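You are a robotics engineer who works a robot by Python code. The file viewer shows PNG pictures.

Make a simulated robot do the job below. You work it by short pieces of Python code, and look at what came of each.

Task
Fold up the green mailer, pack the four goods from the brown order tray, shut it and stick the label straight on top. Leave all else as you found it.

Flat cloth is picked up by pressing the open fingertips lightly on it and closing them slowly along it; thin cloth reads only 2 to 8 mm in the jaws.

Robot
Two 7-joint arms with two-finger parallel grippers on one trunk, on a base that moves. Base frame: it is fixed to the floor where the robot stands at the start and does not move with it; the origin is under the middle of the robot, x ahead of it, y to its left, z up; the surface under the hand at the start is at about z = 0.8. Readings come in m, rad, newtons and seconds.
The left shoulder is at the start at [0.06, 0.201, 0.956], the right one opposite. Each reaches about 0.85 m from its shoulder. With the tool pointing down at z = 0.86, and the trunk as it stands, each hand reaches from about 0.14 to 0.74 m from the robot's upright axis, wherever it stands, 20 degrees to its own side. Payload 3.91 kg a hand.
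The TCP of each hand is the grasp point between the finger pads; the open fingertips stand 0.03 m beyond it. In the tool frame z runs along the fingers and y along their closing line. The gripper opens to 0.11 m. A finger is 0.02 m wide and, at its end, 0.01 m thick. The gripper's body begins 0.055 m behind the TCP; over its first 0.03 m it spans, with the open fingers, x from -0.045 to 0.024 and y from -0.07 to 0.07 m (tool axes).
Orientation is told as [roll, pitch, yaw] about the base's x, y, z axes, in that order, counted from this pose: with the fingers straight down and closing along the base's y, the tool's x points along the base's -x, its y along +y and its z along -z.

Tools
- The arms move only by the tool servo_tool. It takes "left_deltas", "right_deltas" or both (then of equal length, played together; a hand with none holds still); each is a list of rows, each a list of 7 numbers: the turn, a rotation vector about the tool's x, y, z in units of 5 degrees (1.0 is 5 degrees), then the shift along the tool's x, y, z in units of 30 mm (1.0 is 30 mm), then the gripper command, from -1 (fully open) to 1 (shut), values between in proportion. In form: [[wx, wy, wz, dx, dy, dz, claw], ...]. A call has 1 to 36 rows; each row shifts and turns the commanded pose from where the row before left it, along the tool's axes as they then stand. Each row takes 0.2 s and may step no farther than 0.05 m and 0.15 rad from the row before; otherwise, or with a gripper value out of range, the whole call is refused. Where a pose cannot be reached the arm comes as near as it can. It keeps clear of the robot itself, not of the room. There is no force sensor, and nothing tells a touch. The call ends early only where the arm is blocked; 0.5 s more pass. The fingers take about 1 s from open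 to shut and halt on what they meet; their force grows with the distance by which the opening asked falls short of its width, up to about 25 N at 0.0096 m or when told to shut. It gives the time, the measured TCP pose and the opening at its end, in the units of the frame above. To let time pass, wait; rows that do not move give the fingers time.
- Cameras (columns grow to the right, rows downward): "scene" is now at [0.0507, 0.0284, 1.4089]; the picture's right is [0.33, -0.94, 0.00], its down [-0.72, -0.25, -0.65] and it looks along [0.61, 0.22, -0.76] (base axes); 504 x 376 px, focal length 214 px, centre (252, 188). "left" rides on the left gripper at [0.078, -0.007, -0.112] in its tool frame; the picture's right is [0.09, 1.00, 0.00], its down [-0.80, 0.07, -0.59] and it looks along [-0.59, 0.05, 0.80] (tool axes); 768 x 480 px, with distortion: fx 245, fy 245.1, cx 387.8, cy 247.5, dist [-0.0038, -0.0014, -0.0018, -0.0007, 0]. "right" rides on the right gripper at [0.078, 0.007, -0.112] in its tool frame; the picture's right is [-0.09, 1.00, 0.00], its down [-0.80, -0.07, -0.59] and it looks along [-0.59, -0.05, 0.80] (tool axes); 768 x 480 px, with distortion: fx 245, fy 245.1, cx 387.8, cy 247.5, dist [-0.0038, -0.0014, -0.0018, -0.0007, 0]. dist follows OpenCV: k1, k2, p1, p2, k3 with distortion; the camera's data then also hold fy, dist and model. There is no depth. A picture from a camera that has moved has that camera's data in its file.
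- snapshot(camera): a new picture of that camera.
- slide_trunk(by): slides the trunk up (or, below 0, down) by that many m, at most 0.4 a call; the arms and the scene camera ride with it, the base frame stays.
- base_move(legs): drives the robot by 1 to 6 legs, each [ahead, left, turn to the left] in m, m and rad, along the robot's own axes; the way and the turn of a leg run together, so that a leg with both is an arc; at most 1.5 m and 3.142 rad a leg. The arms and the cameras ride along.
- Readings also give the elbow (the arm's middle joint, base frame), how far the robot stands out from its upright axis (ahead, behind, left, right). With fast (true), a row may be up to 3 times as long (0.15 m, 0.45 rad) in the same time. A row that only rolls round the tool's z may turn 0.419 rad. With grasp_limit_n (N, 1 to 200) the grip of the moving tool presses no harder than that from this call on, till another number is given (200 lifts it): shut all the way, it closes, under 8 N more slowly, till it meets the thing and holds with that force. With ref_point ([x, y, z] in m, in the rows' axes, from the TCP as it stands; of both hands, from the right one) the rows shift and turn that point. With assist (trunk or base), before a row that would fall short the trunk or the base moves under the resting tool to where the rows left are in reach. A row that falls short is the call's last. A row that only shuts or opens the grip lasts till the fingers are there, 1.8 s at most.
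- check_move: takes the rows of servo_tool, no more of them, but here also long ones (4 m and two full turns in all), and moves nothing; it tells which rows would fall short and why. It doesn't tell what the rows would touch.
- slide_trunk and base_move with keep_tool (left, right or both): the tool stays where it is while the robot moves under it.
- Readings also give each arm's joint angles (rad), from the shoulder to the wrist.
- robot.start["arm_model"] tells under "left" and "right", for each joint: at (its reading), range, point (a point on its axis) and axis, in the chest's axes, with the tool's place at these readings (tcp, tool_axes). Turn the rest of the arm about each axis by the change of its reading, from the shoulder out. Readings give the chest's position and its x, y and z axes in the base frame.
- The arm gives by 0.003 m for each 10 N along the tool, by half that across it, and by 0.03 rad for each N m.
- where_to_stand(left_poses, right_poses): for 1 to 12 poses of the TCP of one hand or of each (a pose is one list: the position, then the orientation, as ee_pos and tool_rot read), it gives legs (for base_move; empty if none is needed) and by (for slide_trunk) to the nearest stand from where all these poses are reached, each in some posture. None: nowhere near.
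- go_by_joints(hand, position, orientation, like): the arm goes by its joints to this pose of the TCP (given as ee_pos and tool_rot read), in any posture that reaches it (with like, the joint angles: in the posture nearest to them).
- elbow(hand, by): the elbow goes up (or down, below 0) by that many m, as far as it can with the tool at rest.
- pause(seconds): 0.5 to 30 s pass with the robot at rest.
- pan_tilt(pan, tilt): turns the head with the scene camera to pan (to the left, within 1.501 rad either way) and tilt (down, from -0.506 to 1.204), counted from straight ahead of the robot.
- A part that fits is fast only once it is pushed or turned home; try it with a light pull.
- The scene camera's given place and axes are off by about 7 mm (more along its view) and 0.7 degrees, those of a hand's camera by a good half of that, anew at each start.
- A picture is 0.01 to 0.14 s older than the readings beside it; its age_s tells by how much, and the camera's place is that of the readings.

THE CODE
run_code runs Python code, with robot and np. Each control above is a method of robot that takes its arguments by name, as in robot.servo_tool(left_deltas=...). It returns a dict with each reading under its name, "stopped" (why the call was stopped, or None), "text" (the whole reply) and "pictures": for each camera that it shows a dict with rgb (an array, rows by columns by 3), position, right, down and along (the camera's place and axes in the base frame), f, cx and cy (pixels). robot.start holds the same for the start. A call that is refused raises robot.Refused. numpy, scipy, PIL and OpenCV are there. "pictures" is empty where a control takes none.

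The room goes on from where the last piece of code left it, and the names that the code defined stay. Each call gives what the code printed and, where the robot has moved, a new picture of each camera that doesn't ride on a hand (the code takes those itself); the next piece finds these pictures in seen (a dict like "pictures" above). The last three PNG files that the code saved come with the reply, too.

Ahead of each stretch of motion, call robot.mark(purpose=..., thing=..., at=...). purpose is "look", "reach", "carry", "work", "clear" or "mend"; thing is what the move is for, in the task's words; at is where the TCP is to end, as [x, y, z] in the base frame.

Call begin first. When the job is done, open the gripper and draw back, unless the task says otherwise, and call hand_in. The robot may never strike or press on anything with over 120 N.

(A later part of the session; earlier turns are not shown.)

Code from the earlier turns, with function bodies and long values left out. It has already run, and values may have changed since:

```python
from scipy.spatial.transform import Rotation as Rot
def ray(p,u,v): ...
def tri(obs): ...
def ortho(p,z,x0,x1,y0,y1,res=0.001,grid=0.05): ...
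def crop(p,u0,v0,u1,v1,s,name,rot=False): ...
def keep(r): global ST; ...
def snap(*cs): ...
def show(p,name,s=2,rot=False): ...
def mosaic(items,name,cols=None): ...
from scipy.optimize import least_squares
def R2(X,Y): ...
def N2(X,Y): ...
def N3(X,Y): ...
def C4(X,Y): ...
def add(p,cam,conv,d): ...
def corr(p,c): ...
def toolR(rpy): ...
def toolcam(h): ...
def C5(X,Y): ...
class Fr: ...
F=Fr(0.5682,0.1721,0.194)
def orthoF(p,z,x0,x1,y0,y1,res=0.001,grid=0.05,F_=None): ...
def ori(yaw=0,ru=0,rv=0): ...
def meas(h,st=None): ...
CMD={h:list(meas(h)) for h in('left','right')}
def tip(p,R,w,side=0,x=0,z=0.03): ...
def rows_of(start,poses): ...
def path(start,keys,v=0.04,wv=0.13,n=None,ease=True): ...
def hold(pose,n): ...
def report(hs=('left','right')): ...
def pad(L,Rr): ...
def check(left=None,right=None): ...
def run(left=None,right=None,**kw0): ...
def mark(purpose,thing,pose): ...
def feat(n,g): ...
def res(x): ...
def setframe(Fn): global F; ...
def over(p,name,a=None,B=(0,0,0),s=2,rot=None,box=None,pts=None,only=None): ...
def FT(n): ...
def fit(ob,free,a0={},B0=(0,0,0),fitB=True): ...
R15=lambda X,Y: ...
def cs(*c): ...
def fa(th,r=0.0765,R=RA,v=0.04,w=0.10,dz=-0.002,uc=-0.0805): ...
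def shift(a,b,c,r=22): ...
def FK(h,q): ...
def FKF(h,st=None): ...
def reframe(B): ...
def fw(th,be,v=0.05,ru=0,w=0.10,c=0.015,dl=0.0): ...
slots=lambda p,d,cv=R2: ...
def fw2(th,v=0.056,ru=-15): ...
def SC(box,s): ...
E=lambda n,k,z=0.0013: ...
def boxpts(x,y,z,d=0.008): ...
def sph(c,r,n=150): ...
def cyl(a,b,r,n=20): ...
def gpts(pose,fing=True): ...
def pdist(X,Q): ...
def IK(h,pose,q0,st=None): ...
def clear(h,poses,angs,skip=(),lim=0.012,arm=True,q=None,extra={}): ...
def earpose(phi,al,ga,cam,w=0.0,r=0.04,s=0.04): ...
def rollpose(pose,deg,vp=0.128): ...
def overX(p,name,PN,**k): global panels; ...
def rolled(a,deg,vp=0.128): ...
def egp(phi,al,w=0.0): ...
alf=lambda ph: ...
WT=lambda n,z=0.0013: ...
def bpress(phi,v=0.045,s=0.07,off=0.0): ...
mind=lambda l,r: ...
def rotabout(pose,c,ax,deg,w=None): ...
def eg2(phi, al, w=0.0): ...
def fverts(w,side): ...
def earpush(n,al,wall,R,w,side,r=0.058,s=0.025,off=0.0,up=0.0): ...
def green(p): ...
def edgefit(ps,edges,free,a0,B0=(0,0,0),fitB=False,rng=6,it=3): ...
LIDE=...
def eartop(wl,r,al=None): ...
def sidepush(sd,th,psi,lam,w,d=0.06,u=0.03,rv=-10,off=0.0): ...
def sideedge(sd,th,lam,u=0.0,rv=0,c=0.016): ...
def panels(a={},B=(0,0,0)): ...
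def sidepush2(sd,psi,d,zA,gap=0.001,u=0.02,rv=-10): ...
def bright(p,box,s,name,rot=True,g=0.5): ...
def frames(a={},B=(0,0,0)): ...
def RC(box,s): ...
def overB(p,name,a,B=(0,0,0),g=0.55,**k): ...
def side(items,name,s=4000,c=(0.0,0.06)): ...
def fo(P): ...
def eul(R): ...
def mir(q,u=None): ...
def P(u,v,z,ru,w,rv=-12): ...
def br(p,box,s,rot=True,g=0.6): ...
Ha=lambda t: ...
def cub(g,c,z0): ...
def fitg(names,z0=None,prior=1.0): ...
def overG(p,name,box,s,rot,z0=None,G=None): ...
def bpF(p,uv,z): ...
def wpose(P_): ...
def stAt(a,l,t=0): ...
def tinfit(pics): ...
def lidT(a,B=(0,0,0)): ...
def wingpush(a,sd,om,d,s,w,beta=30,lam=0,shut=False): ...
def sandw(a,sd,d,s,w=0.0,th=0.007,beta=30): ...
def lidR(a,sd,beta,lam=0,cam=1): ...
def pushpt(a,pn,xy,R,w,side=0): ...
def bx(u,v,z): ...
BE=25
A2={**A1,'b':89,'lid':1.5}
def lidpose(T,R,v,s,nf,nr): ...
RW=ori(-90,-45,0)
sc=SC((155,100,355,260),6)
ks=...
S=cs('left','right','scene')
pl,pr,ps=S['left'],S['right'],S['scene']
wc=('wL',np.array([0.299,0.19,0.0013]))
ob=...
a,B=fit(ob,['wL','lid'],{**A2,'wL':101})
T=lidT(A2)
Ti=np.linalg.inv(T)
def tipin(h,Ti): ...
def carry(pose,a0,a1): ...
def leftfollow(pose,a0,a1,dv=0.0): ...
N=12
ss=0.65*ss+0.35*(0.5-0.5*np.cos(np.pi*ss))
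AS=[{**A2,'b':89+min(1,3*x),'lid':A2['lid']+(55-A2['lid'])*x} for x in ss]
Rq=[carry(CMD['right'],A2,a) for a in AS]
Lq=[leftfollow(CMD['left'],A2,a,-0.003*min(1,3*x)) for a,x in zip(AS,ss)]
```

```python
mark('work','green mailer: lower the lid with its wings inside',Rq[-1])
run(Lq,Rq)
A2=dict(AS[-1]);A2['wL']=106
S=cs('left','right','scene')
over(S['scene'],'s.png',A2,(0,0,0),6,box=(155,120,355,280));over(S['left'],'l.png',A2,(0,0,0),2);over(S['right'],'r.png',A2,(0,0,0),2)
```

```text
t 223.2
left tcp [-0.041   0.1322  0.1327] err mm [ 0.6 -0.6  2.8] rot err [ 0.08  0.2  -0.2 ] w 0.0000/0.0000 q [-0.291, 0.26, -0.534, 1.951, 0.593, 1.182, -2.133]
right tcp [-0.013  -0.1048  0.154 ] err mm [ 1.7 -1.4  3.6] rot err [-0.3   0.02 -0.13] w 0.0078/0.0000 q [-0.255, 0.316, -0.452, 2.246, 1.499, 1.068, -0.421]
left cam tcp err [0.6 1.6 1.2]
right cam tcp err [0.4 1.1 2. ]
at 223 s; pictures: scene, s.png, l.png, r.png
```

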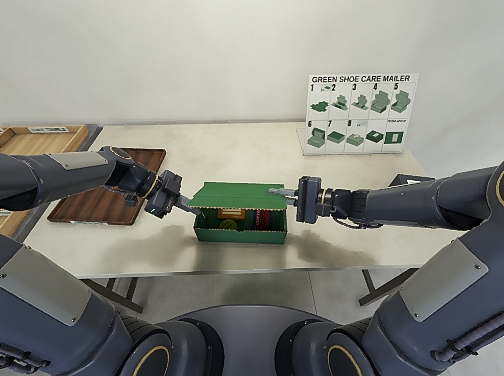

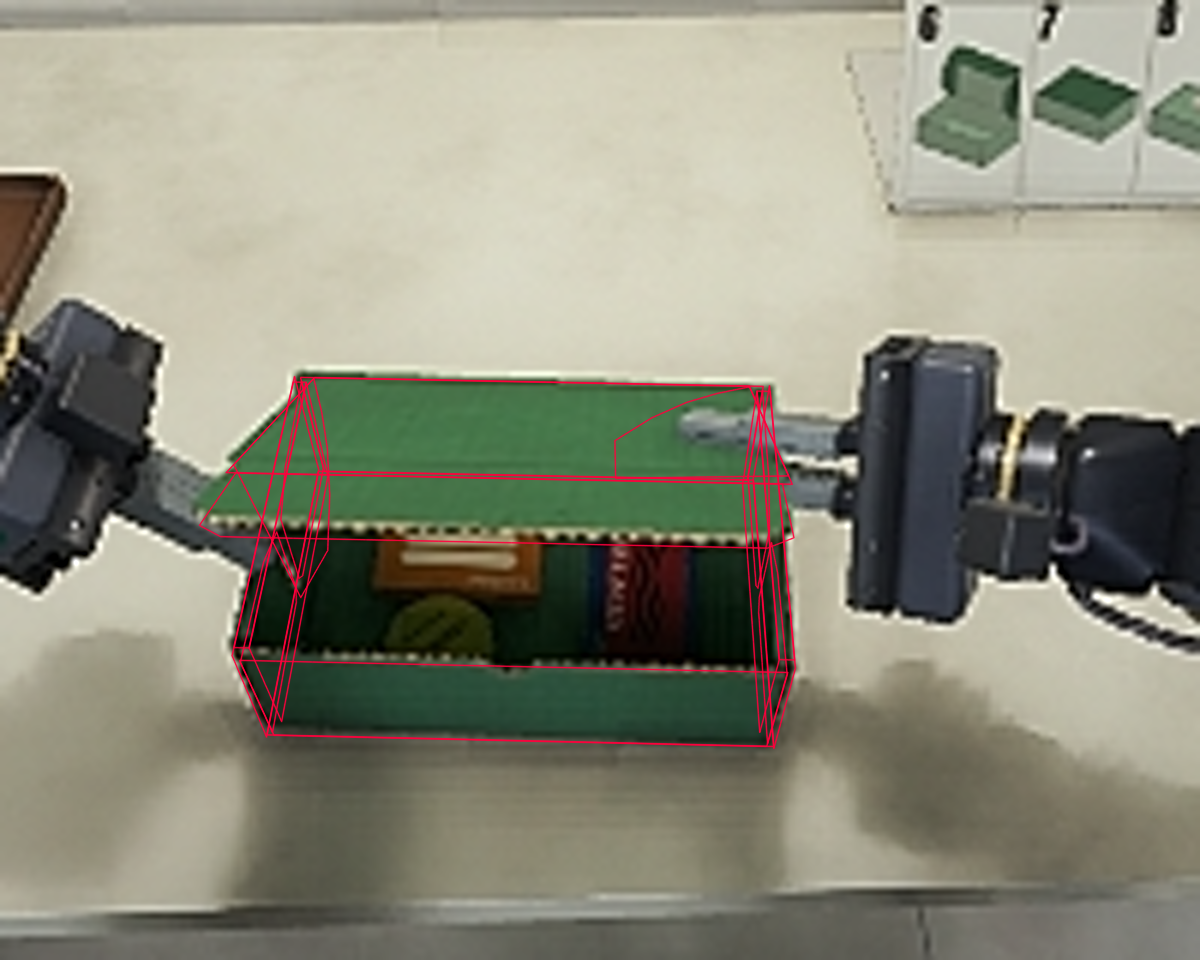

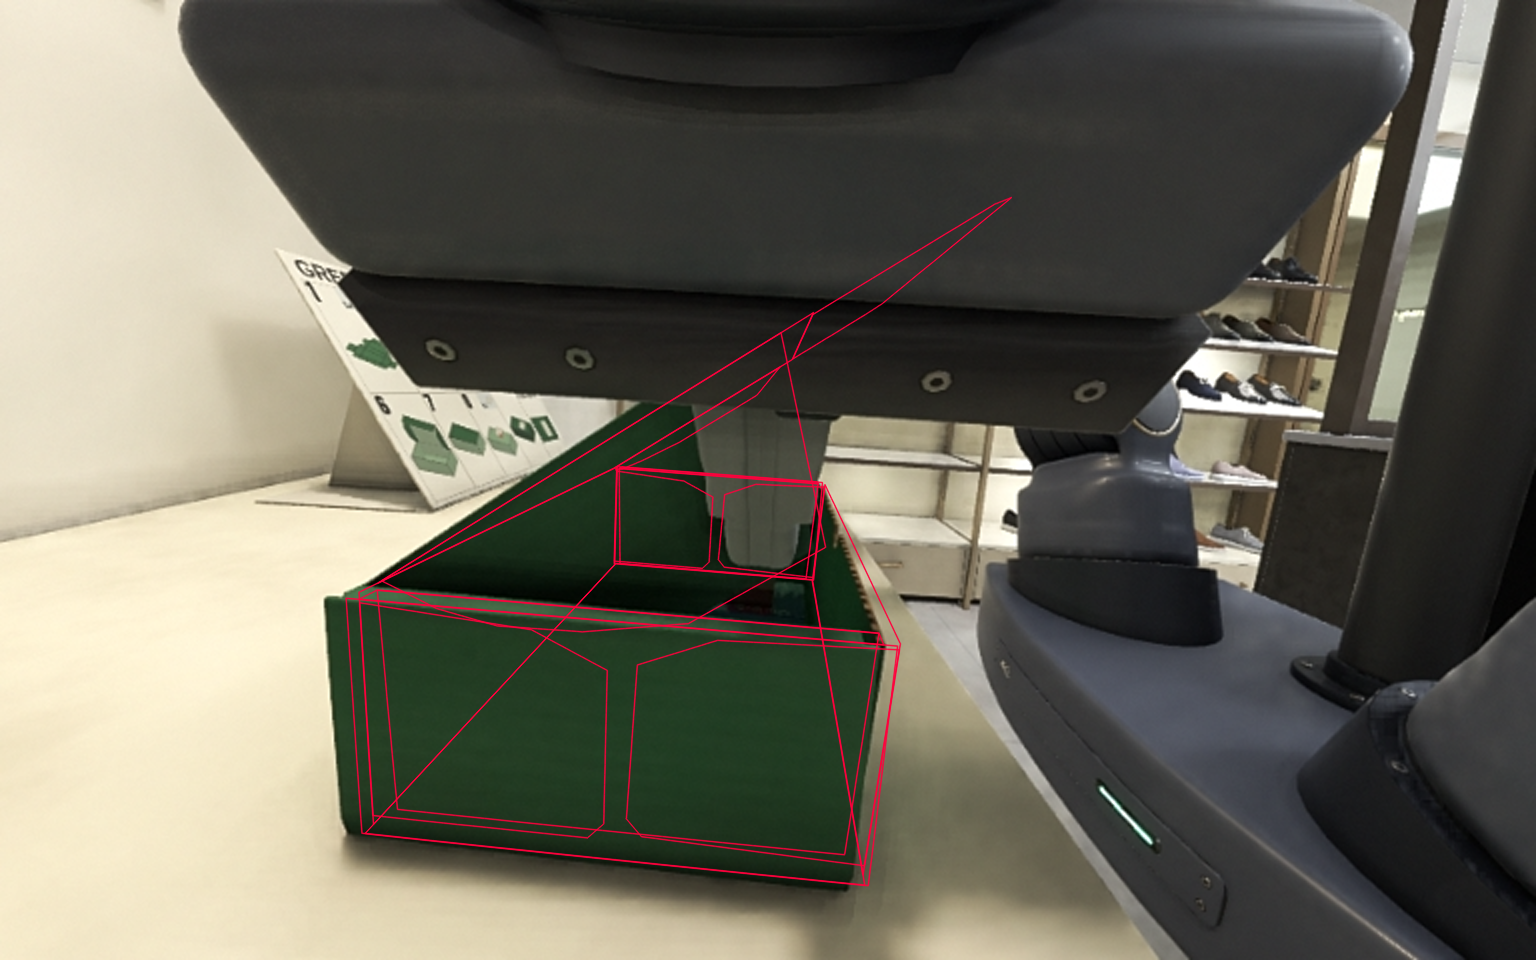

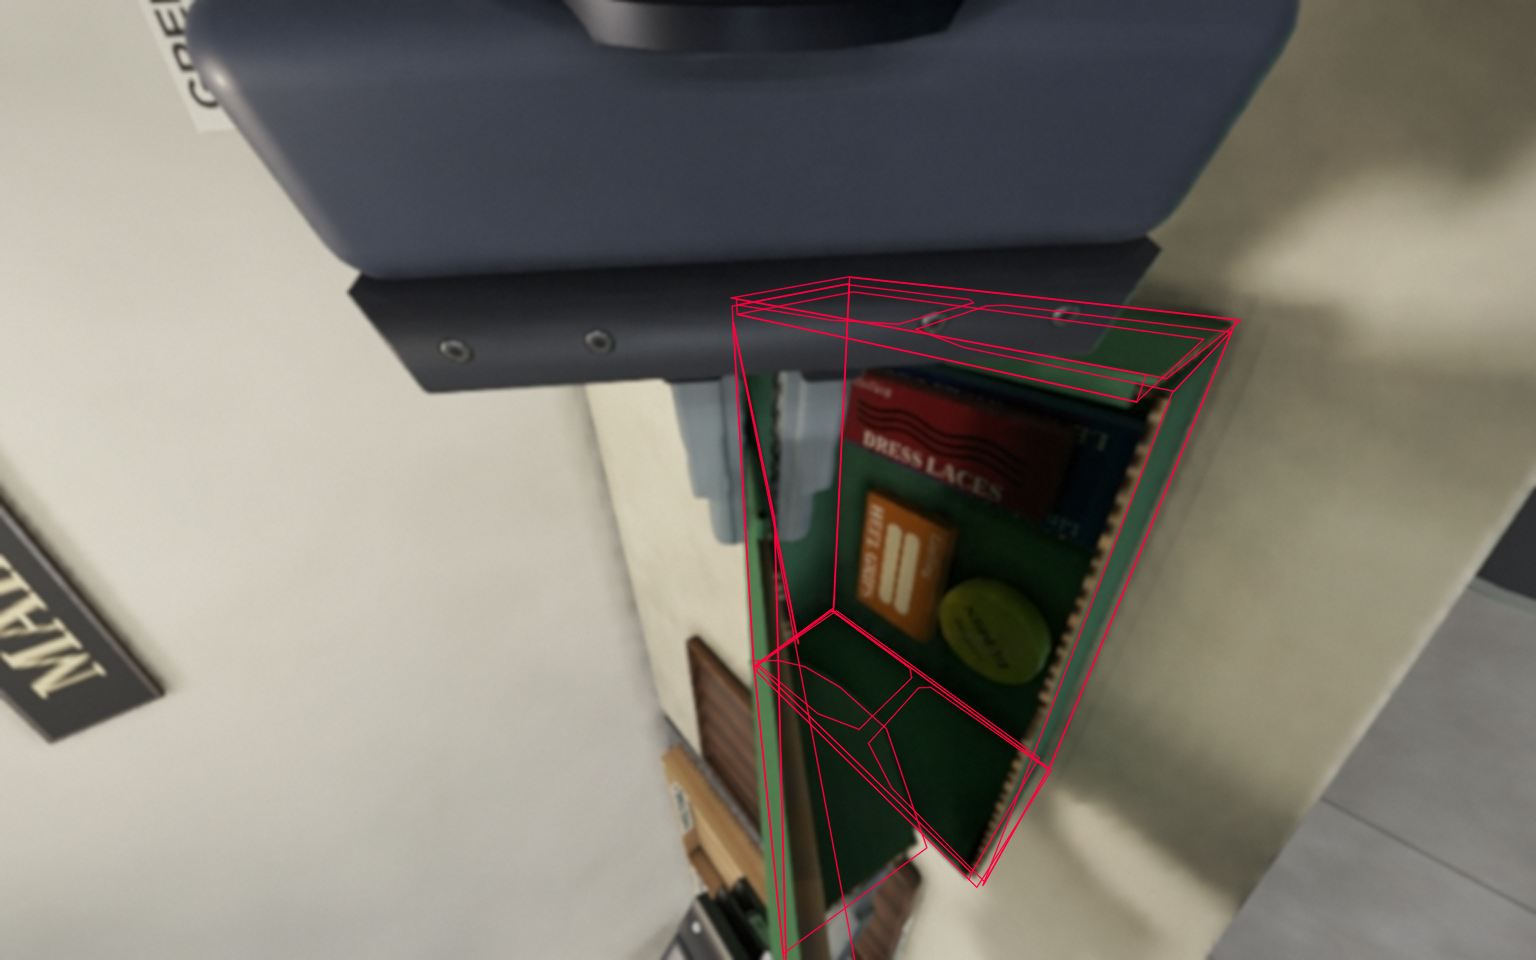

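```python
pl,pr,ps=S['left'],S['right'],S['scene'];sc=SC((155,120,355,280),6)
ob=[(pl,bx(.0846,.1295,.0863),R2(326,598)),(pl,bx(.0846,.1295,0),R2(343,835)),(pl,bx(-.0846,.1295,.0863),R2(884,650)),(pl,bx(-.0846,.1295,0),R2(852,891)),
    (pr,bx(-.0846,.1245,.084),R2(970,878)),(pr,wc,R2(920,838)),
    (ps,bx(-.085,.1295,0),sc(268,731)),(ps,bx(-.085,-.1295,0),sc(776,741)),(ps,bx(-.0846,.1295,.0863),sc(232,648)),(ps,bx(-.0846,-.1295,.0863),sc(795,665)),
    (ps,('flap',np.array([.406,.098,.0013])),sc(215,523)),(ps,('flap',np.array([.406,-.098,.0013])),sc(768,539))]
a,B=fit(ob,['wL','lid'],A2)
reframe(B);A2.update(a)
Ti=np.linalg.inv(lidT(A2));print('tips in lid',tipin('right',Ti).round(4),np.degrees(Rot.from_matrix(CMD['right'][1]@lidR(A2,-1,BE).T).as_rotvec()).round(2))
VF=-0.035
def fl(a,f,d,rv): return pushpt({**a,'flap':f},'flap',(0.333+d,VF),ori(-90,0,rv),0)
k0=fl(A2,0,0.053,0);s=CMD['left']
ks=[(s[0]-s[1][:,2]*0.03,s[1],0),tip([-0.058,0.15,0.2],ori(-90,-35,0),0),tip([-0.078,0.095,0.246],ori(-90,-18,0),0),tip([k0[0][0],-0.012,0.247],ori(-90,-3,0),0),(k0[0]+[0,0,0.006],k0[1],0)]
La=path(s,ks,v=0.034)
FS=[(0,.053,0),(20,.053,0),(40,.052,-2),(60,.051,-6),(80,.049,-12),(97,.047,-18),(113,.046,-22)]
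kf=[fl(A2,*x) for x in FS]
clear('left',La,{**A2,'wL':95},lim=0.012,arm=False)
clear('left',kf,[{**A2,'flap':x[0]} for x in FS],lim=0.012)
print([mind(k,CMD['right']) for k in La[-3:]+kf])
```

```text
{'wL': 106.6, 'lid': 55.2} B [ 0.0042  0.0004 -0.3025] res [-0.3  1.9 -0.8 -1.9  0.3  3.  -0.9 -1.9  0.3  1.8  0.9 -0.3 -0.7 -0.2 -0.3  0.5 -0.6 -0.6  0.3 -0.9  0.9  0.8 -0.7  0.4]
frame [0.5162 0.1721 0.7997] 0.133 in F0 [-0.0501  0.01    0.    ]
tips in lid [ 0.2757 -0.0766  0.0065] [-0.08  1.24  0.36]
0 [-0.046  0.148  0.143]  | f+/wL 4, f-/wL 4
1 [-0.047  0.157  0.161]  | f+/wL 12
2 [-0.05   0.163  0.187]  | 
3 [-0.056  0.167  0.215]  | 
4 [-0.062  0.162  0.239]  | 
5 [-0.071  0.137  0.262]  | 
6 [-0.078  0.106  0.274]  | 
7 [-0.081  0.076  0.276]  | 
8 [-0.084  0.044  0.276]  | 
9 [-0.086  0.014  0.277]  | 
10 [-0.086 -0.008  0.277]  | 
11 [-0.086 -0.024  0.267]  | 
12 [-0.086 -0.035  0.248]  | f+/flap 10, f-/flap 4
0 [-0.086 -0.035  0.242] q [-1.14  0.37 -0.44  1.6  -0.11  1.43 -0.86] | f+/flap 5, f-/flap -1
1 [-0.097 -0.035  0.226] q [-1.12  0.35 -0.38  1.67 -0.13  1.38 -0.81] | f+/flap 2, f-/flap -0
2 [-0.107 -0.035  0.207] q [-1.11  0.33 -0.33  1.76 -0.17  1.3  -0.76] | f+/flap -0, f-/flap 0
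3 [-0.109 -0.035  0.189] q [-1.11  0.31 -0.3   1.85 -0.24  1.19 -0.69] | f+/flap -0, f-/flap 3
4 [-0.103 -0.035  0.174] q [-1.11  0.3  -0.27  1.92 -0.35  1.07 -0.6 ] | f+/flap -1, f-/flap 5
5 [-0.093 -0.035  0.165] q [-1.12  0.3  -0.26  1.98 -0.47  0.97 -0.5 ] | f+/flap -1, f-/flap 6
6 [-0.083 -0.035  0.16 ] q [-1.11  0.31 -0.25  2.01 -0.56  0.91 -0.43] | f+/flap -1, f-/flap 7
[0.127, 0.112, 0.095, 0.092, 0.091, 0.086, 0.081, 0.072, 0.061, 0.05]
at 223 s; pictures: none, as the robot has not moved
```

```python
mark('reach','green mailer: the tuck flap',La[-1])
run(La,None)
S=cs('left','right');over(S['left'],'b.png',{**A2,'wL':90},(0,0,0),1.5)
Lq=path(CMD['left'],kf[:4],v=0.013)
mark('work','green mailer: fold the tuck flap in',kf[-1])
run(Lq,None)
S=cs('left','right','scene');a={**A2,'wL':90,'flap':60}
over(S['left'],'l.png',a,(0,0,0),2);over(S['right'],'r.png',a,(0,0,0),2)
```

```text
t 226.2
left tcp [-0.0861 -0.0343  0.2481] err mm [0.3 0.7 0.5] rot err [ 0.23  0.46 -0.3 ] w 0.0000/0.0000 q [-0.92, 0.351, -0.134, 1.581, -0.197, 1.473, -0.766]
right tcp [-0.0167 -0.1052  0.1536] err mm [ 1.6 -1.4  3.2] rot err [-0.38 -0.2  -0.27] w 0.0078/0.0000 q [-0.253, 0.319, -0.45, 2.248, 1.504, 1.066, -0.431]
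left cam tcp err [ 2.8  0.5 -0.9]
right cam tcp err [0.5 0.1 1.5]
t 228.0
left tcp [-0.1071 -0.0363  0.1941] err mm [ 2.2 -1.3  4.8] rot err [-0.29 -0.65 -0.29] w 0.0000/0.0000 q [-0.972, 0.293, -0.124, 1.843, -0.295, 1.206, -0.637]
right tcp [-0.0189 -0.1041  0.148 ] err mm [-0.6 -0.3 -2.4] rot err [-1.18 -0.54  0.34] w 0.0085/0.0000 q [-0.253, 0.323, -0.452, 2.251, 1.494, 1.063, -0.443]
left cam tcp err [1.4 1.  2.9]
right cam tcp err [-1.3  1.  -2.8]
at 228 s; pictures: scene, b.png, l.png, r.png
```

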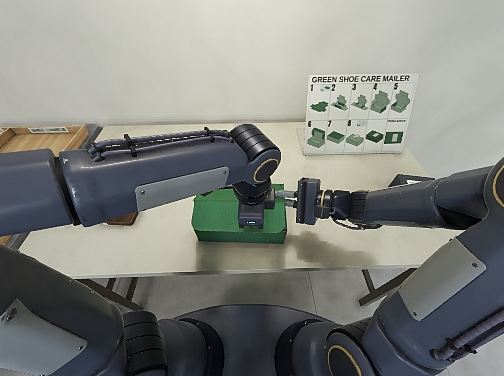

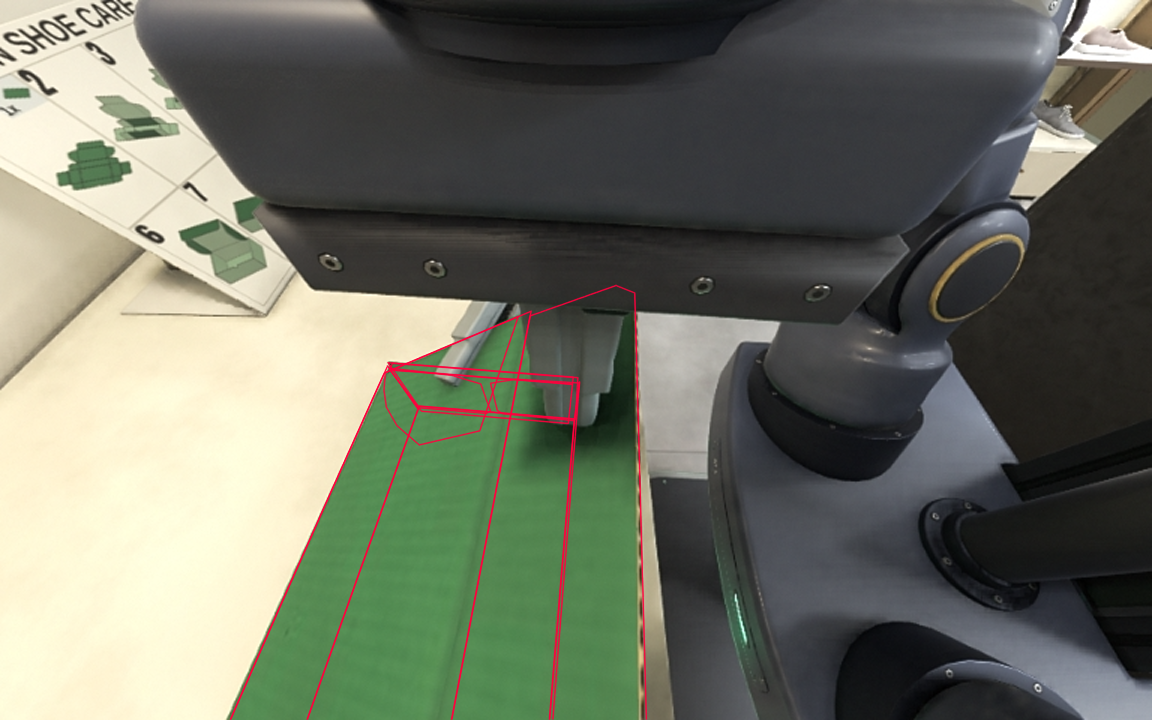

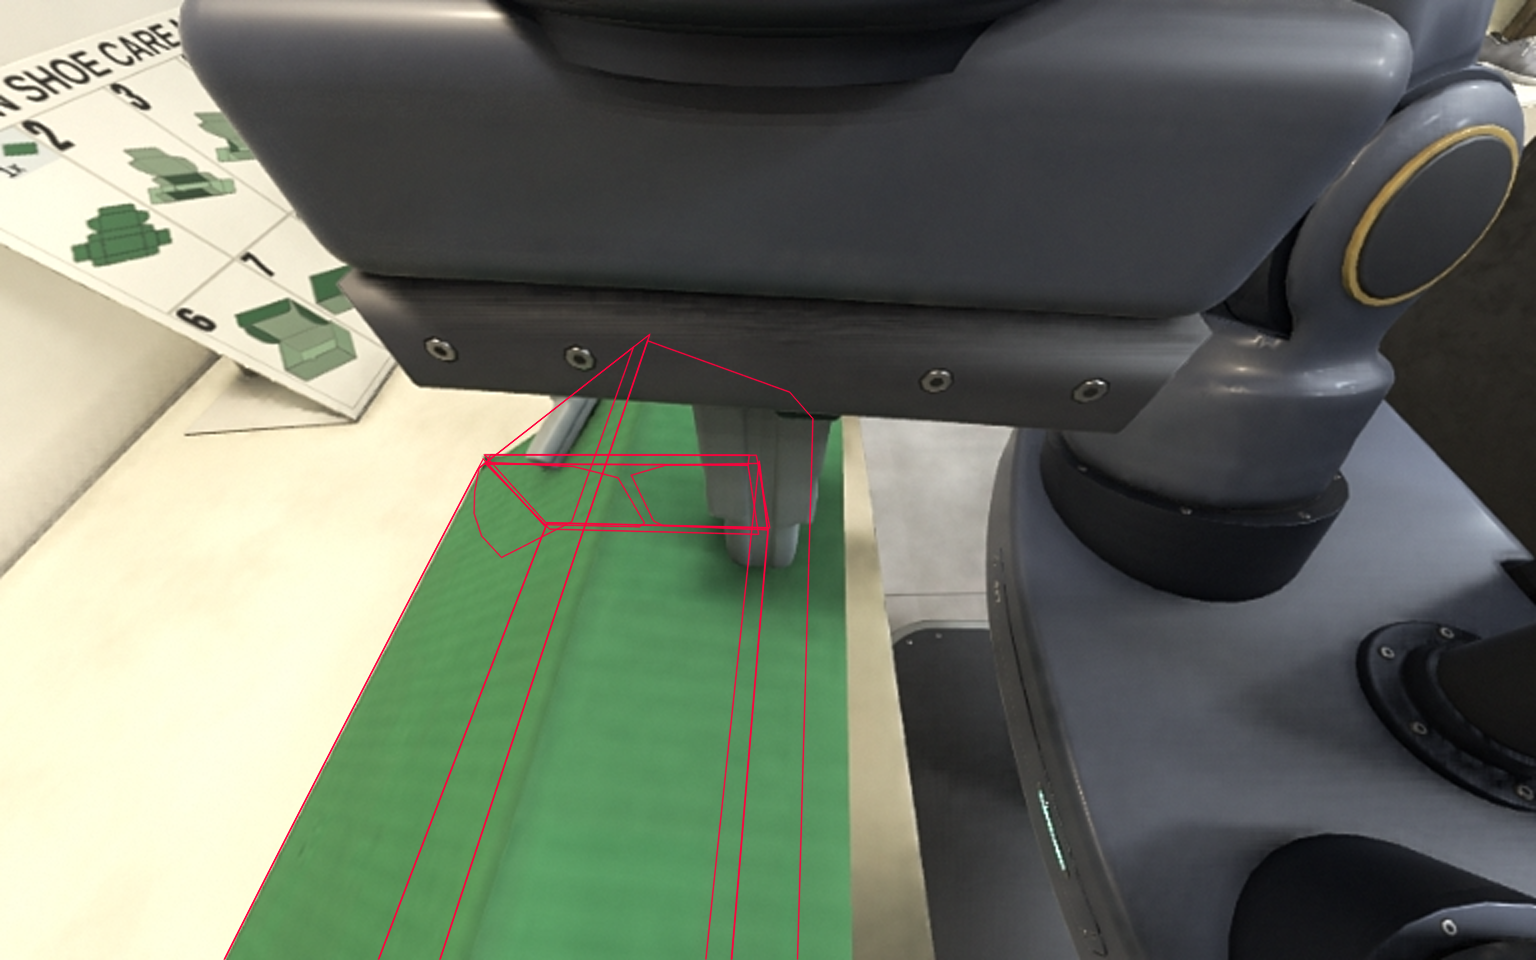

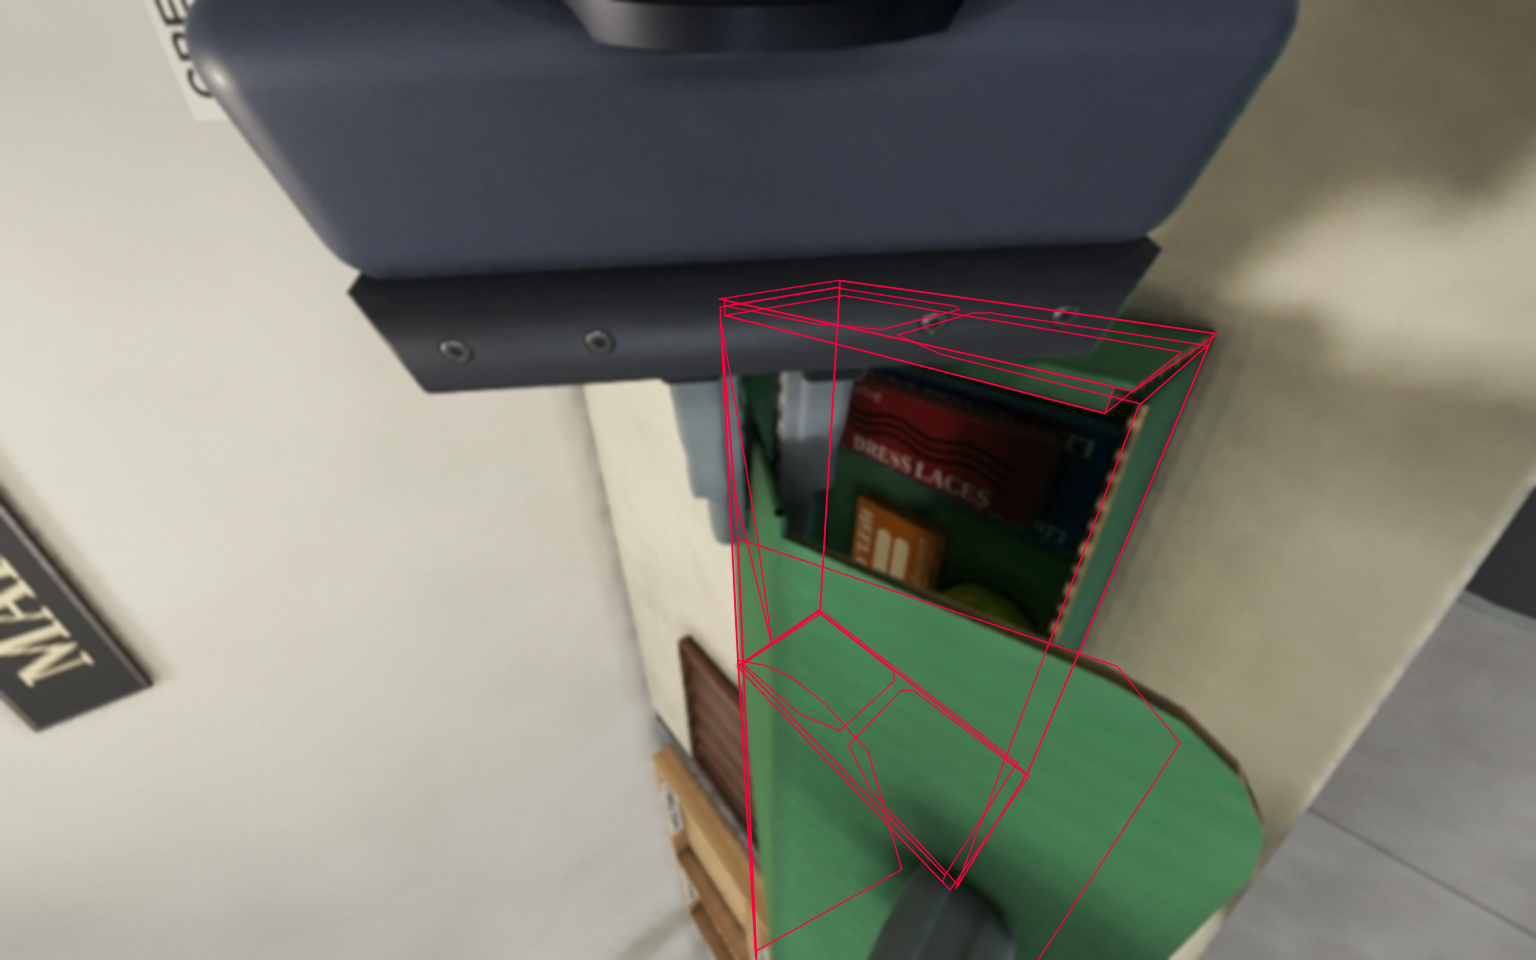

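```python
pl,pr=S['left'],S['right']
def linefit(obs,free,a0,fitB=False):
    "obs: (picture, panel, p0, p1, [pixels]) - pixels that lie on a straight edge"
    def un(x): return {**a0,**dict(zip(free,x[3:]))},x[:3]*[.001,.001,1]*fitB
    def r(x):
        T=frames(*un(x));o=[]
        for p,pn,p0,p1,px in obs:
            A_,B_=[F.w((T[pn]@np.r_[q,1])[:3])-p['position'] for q in(p0,p1)];n=np.cross(A_,B_);n/=np.linalg.norm(n)
            for uv in px:d=ray(p,*uv);o.append(p['f']*n@d/np.linalg.norm(d))
        return np.r_[o,x[:3]*0.05]
    q=least_squares(r,np.r_[0,0,0,[a0.get(k,0) for k in free]].astype(float));a,B=un(q.x)
    print({k:round(float(a[k]),1) for k in free},B.round(4),q.fun[:-3].round(1));return a,B
ob=[(pl,'lid',[.333,-.1,0],[.333,.1,0],[R2(470,955),R2(600,550)]),(pl,'flap',[.406,-.1,0],[.406,.1,0],[R2(850,955),R2(844,430)]),(pl,'lid',[.1675,-.1,0],[.1675,.1,0],[R2(222,957),R2(400,622)]),
    (pr,'flap',[.333,-.113,.0013],[.395,-.113,.0013],[R2(790,539),R2(1060,644)]),(pr,'flap',[.406,-.1,0],[.406,.1,0],[R2(1170,958)])]
a,B=linefit(ob,['lid','flap'],{**A2,'flap':50})
A3={**A2,'lid':a['lid'],'wL':90}
FS=[(68,.049,-9),(84,.048,-14),(100,.047,-19),(117,.046,-22)]
kf=[fl(A3,*x) for x in FS];print([k[0].round(4) for k in kf],CMD['left'][0])
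```

```text
{'lid': 58.4, 'flap': 44.9} [0. 0. 0.] [ 3.4  1.2 -1.6 -2.5 -0.2 -1.7  1.3 -2.7 -2.2]
[array([-0.1106, -0.035 ,  0.173 ]), array([-0.1037, -0.035 ,  0.1622]), array([-0.0944, -0.035 ,  0.1545]), array([-0.0822, -0.035 ,  0.1508])] [-0.10933137 -0.035       0.18931132]
at 228 s; pictures: none, as the robot has not moved
```

```python
A3['lid']=57.3
kf=[fl(A3,*x) for x in FS]
Lq=path(CMD['left'],kf,v=0.011);print(mind(Lq[-1],CMD['right']))
mark('work','green mailer: fold the tuck flap in',kf[-1])
run(Lq,None)
S=cs('left','right','scene');a={**A3,'flap':112}
over(S['left'],'l.png',a,(0,0,0),2);over(S['right'],'r.png',a,(0,0,0),2);over(S['scene'],'s.png',a,(0,0,0),6,box=(155,120,355,280))
```

```text
0.05
t 229.7
left tcp [-0.0825 -0.0356  0.1546] err mm [-1.1 -0.6  1. ] rot err [ 0.06  0.4  -0.41] w 0.0000/0.0000 q [-1.044, 0.314, -0.171, 2.016, -0.585, 0.908, -0.403]
right tcp [-0.0147 -0.1066  0.1504] err mm [ 3.6 -2.8  0. ] rot err [-0.55 -0.3  -0.56] w 0.0079/0.0000 q [-0.253, 0.321, -0.452, 2.248, 1.508, 1.063, -0.433]
left cam tcp err [ 1.4 -0.7  0.3]
right cam tcp err [0.5 0.2 0.5]
at 230 s; pictures: scene, l.png, r.png, s.png
```

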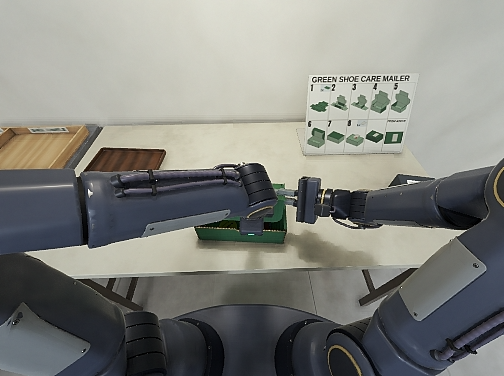

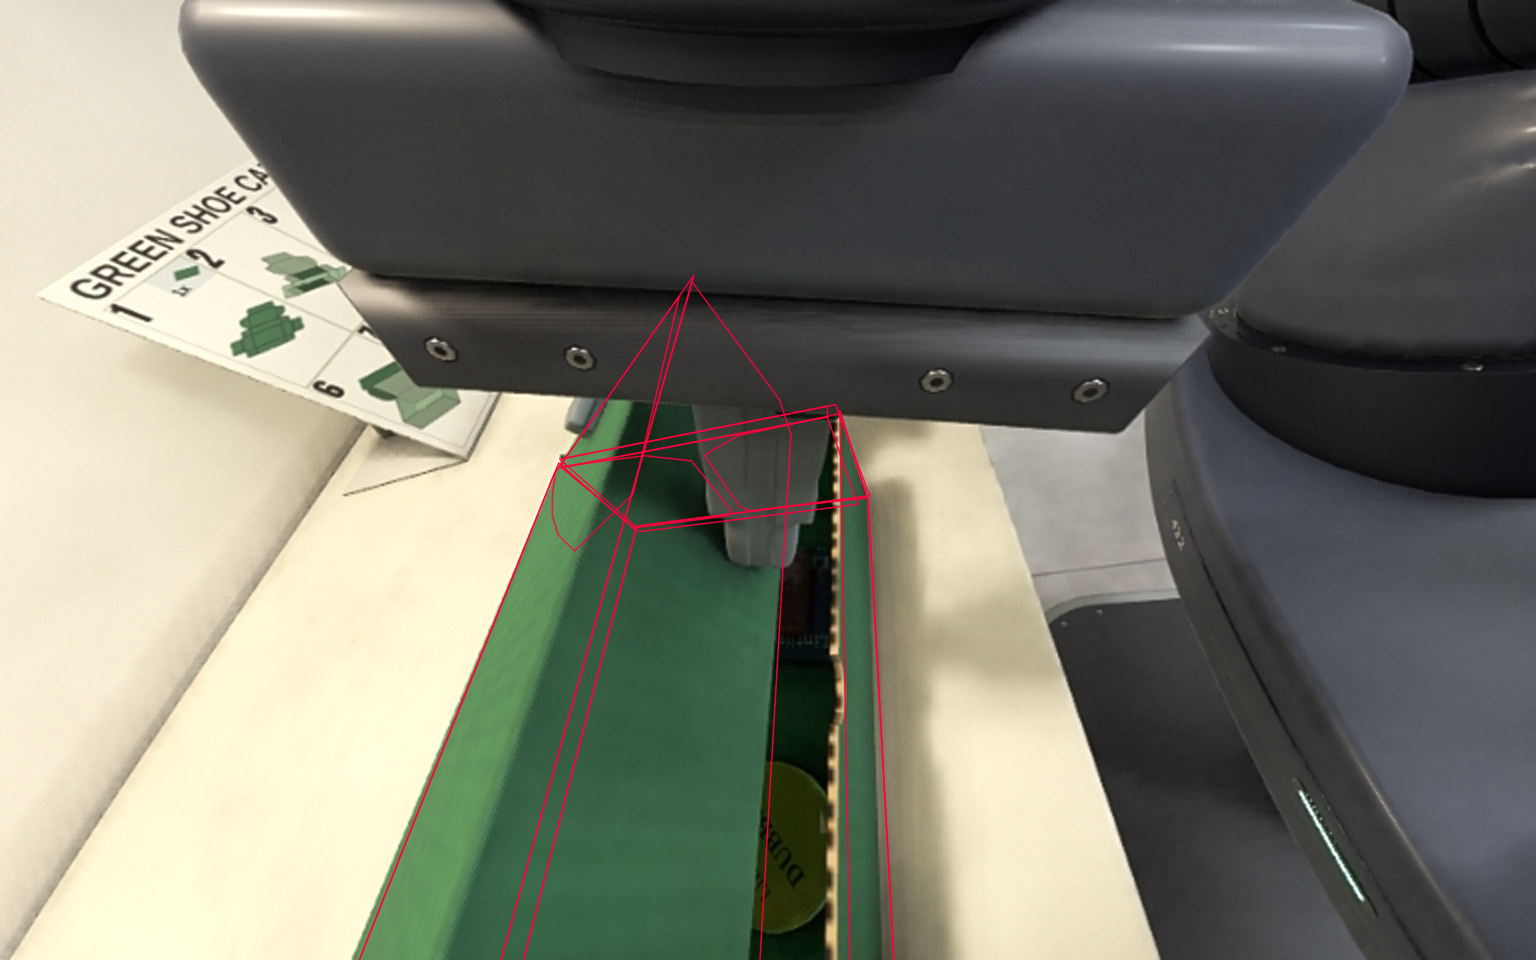

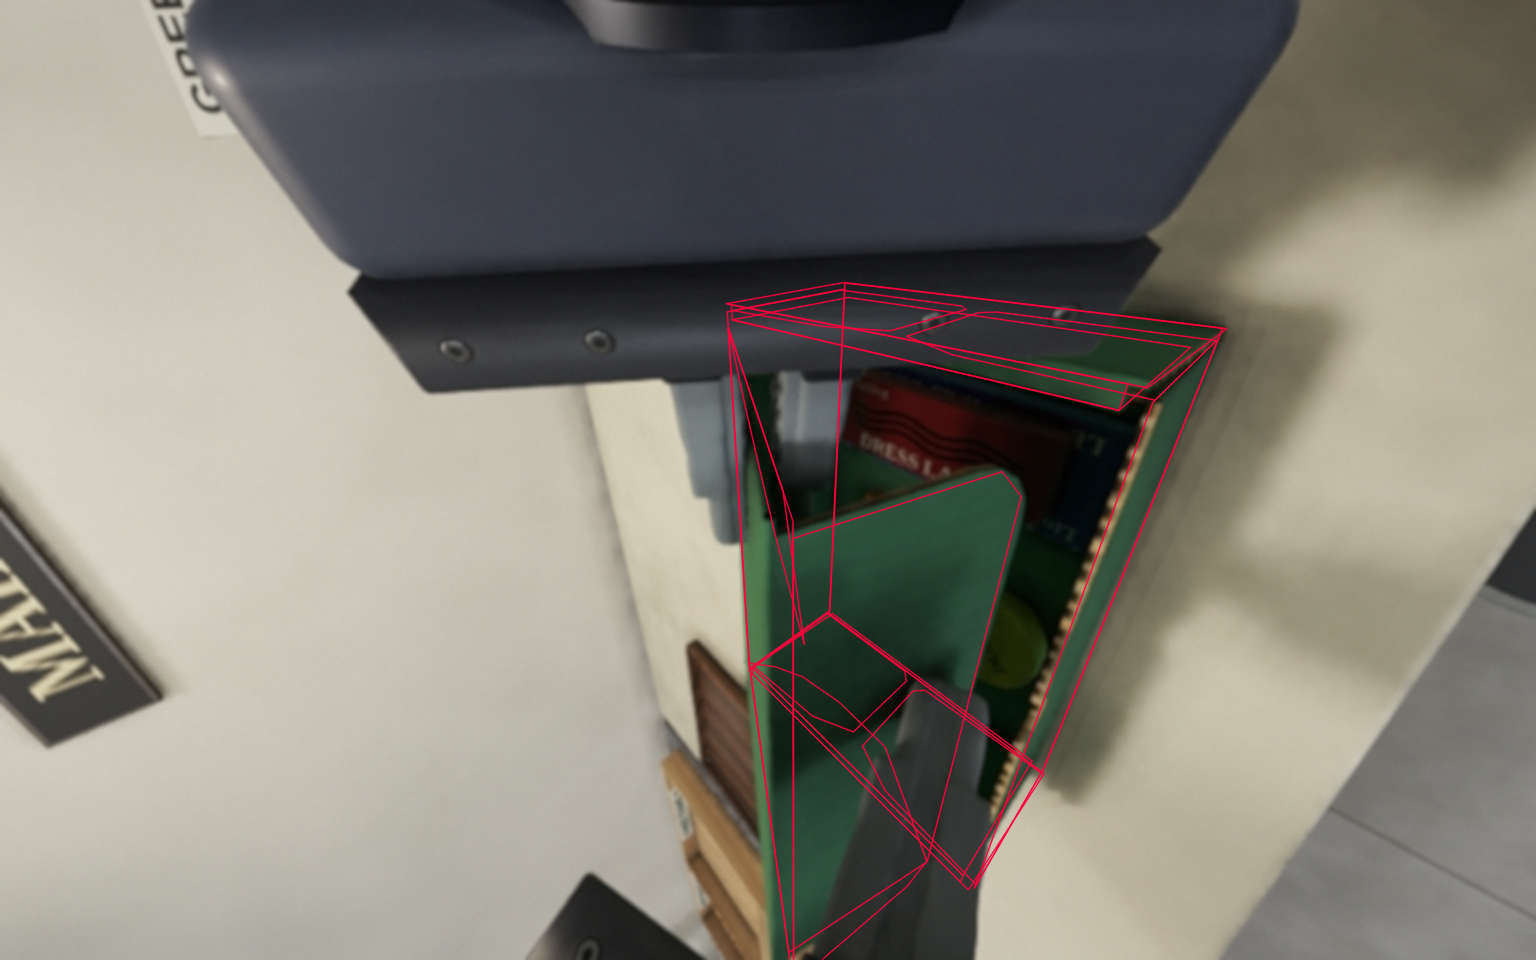

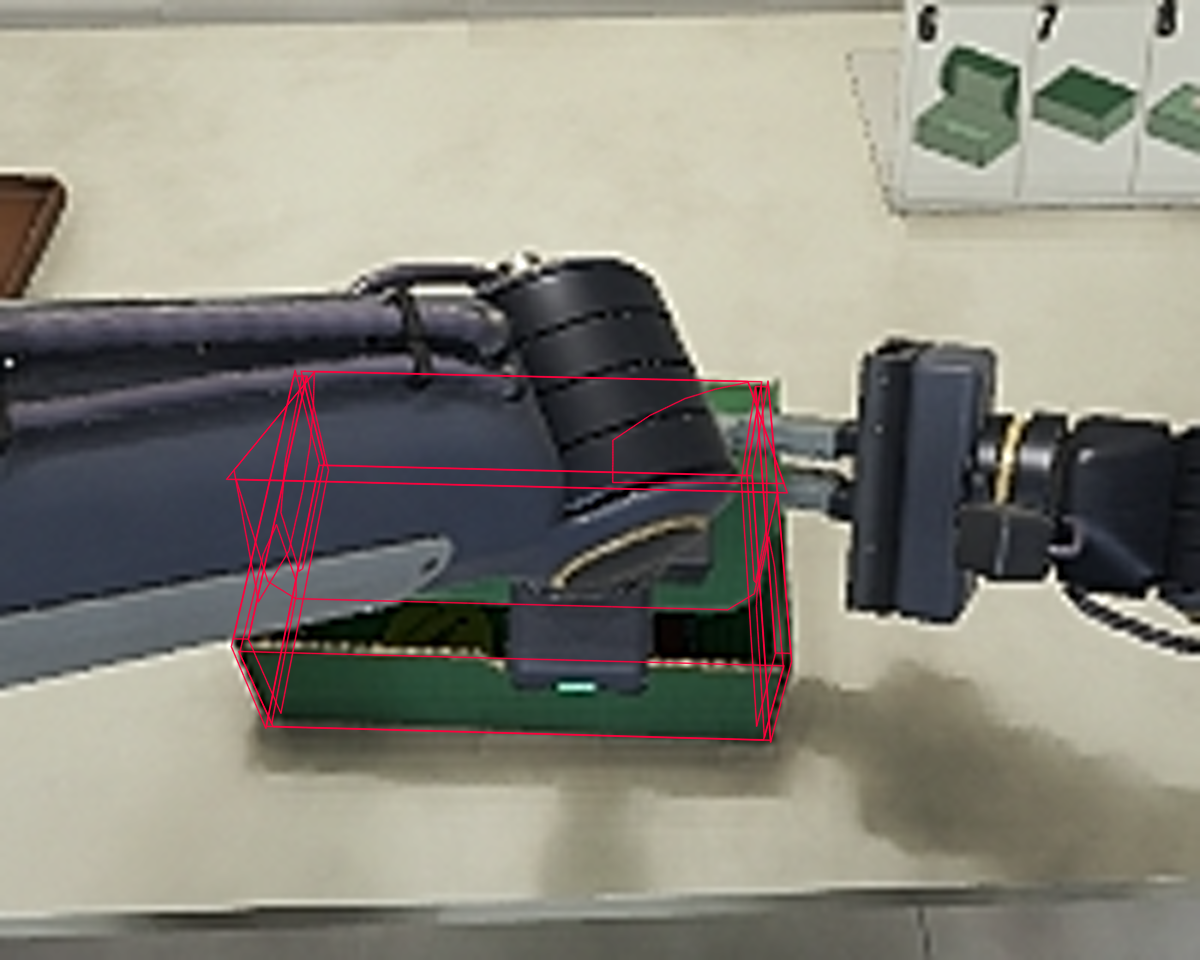

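```python
pl,pr=S['left'],S['right']
ob=[(pl,'lid',[.3335,-.1,0],[.3335,.1,0],[R2(447,955),R2(600,500)]),(pl,'flap',[.406,-.1,0],[.406,.1,0],[R2(750,955),R2(777,640)]),(pl,'lid',[.1675,-.1,0],[.1675,.1,0],[R2(354,957),R2(545,500)]),
    (pl,'f',[-.166,-.1,.0013],[-.166,.1,.0013],[R2(831,955),R2(835,440)]),(pl,'base',[-.085,-.1,0],[-.085,.1,0],[R2(880,955),R2(868,520)]),
    (pr,'flap',[.333,-.113,.0013],[.395,-.113,.0013],[R2(790,535),R2(960,474)]),(pr,'flap',[.406,-.1,0],[.406,.1,0],[R2(1020,530),R2(985,680)]),
    (pr,'f',[-.166,-.1,.0013],[-.166,.1,.0013],[R2(1148,415),R2(997,805)]),(pr,'base',[-.08,-.1195,.0863],[.08,-.1195,.0863],[R2(1115,405),R2(900,360)])]
a,B=linefit(ob,['lid','flap','f'],{**A3,'flap':111},True)
reframe(B);A3=a
Tf=np.linalg.inv(frames(A3)['flap']);c=CMD['left'];V=fverts(0,0)@c[1].T+c[0];print((np.c_[V,np.ones(4)]@Tf.T)[:,:3].round(4))
def flapfollow(pose,a0,a1):
    V=fverts(0,0)@pose[1].T+pose[0];c=V[np.argsort(V[:,0])[2:]].mean(0);M=frames(a1)['flap']@np.linalg.inv(frames(a0)['flap']);return (pose[0]+(M@np.r_[c,1])[:3]-c,pose[1],pose[2])
AS=[{**A3,'lid':A3['lid']+(67-A3['lid'])*x,'flap':A3['flap']+1.5*x} for x in(.12,.33,.57,.8,1)]
Rq=[carry(CMD['right'],A3,a) for a in AS];Lq=[flapfollow(CMD['left'],A3,a) for a in AS]
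for a,l in zip(AS,Lq):
    t=(frames(a)['flap']@[.406,0,0,1])[:3];V=fverts(0,0)@l[1].T+l[0];print(round(a['lid'],1),'flap tip',t.round(4),'finger',V[[0,1]][:,[0,2]].round(4).tolist())
A4={**A3,'lid':73,'flap':99}
AS2=[{**A3,'lid':x} for x in(69,71,72.5,73)];Rq+=[carry(CMD['right'],A3,a) for a in AS2]
l=Lq[-1];Lq+=[(l[0]+d,l[1],0) for d in np.array([[-.005,0,-.003],[-.012,0,-.002],[-.02,0,.002],[-.026,0,.01]])]
clear('right',Rq[-2:],A4,lim=0.015,skip=('lid','wR'));clear('left',Lq[-5:],A4,lim=0.008,skip=('flap',));print([mind(l,r) for l,r in zip(Lq,Rq)]);check(Lq,Rq)
```

```text
{'lid': 56.0, 'flap': 109.7, 'f': 88.7} [ 0.0022 -0.0029 -1.3552] [-0.1  0.8  1.1  0.7 -1.8 -1.5  0.2  1.9  2.6  2.4  2.4 -1.   0.4 -3.1 -0.5 -1.7  3.2 -1.2]
frame [0.5188 0.1695 0.7997] 0.1093 in F0 [-0.048  0.007  0.   ]
[[ 0.3933 -0.044  -0.0102]
 [ 0.3826 -0.0436  0.0043]
 [ 0.3934 -0.024  -0.0106]
 [ 0.3828 -0.0236  0.0039]]
57.3 flap tip [-0.0733  0.      0.1039] finger [[-0.0805, 0.119], [-0.0638, 0.1257]]
59.6 flap tip [-0.0735  0.      0.0974] finger [[-0.0818, 0.1129], [-0.0651, 0.1197]]
62.2 flap tip [-0.0734  0.      0.0901] finger [[-0.0829, 0.106], [-0.0662, 0.1127]]
64.8 flap tip [-0.073   0.      0.0831] finger [[-0.0837, 0.0993], [-0.067, 0.106]]
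67.0 flap tip [-0.0725  0.      0.077 ] finger [[-0.0841, 0.0935], [-0.0674, 0.1002]]
0 [-0.032 -0.101  0.119] q [-0.12  0.47 -0.39  2.35  1.69  1.21 -1.01] | 
1 [-0.033 -0.101  0.118] q [-0.08  0.47 -0.35  2.35  1.68  1.2  -1.03] | rail/sR 15
0 [-0.087 -0.034  0.125] q [-1.03  0.36 -0.17  2.08 -0.64  0.8  -0.32] | f+/lid 0, f-/f 8
1 [-0.092 -0.034  0.122] q [-1.02  0.36 -0.15  2.1  -0.65  0.8  -0.3 ] | f+/lid 3, f-/f 6
2 [-0.099 -0.034  0.123] q [-1.02  0.35 -0.13  2.11 -0.66  0.81 -0.28] | 
3 [-0.107 -0.034  0.127] q [-1.02  0.33 -0.11  2.12 -0.66  0.83 -0.26] | 
4 [-0.113 -0.034  0.135] q [-1.03  0.3  -0.09  2.12 -0.65  0.87 -0.26] | 
[0.049, 0.049, 0.049, 0.048, 0.048, 0.051, 0.055, 0.061, 0.066]
9 rows every row is in reach
at 230 s; pictures: scene
```

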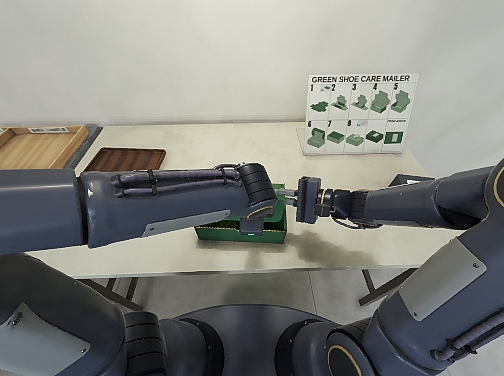

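```python
mark('work','green mailer: lower the lid with the tuck flap behind the front wall',Rq[-1])
run(Lq,Rq)
S=cs('left','right','scene')
over(S['left'],'l.png',A4,(0,0,0),2);over(S['right'],'r.png',A4,(0,0,0),2)
```

```text
t 231.9
left tcp [-0.1123 -0.0334  0.1342] err mm [ 0.9  0.7 -0.4] rot err [ 0.05  0.4  -0.53] w 0.0000/0.0000 q [-1.093, 0.297, -0.159, 2.121, -0.616, 0.864, -0.293]
right tcp [-0.0311 -0.1015  0.121 ] err mm [ 1.7 -0.2  3.3] rot err [ 0.04 -0.5  -0.62] w 0.0077/0.0000 q [-0.15, 0.466, -0.428, 2.354, 1.7, 1.227, -1.026]
left cam tcp err [ 0.9  0.7 -1.5]
right cam tcp err [0.4 1.7 1.6]
at 232 s; pictures: scene, l.png, r.png
```

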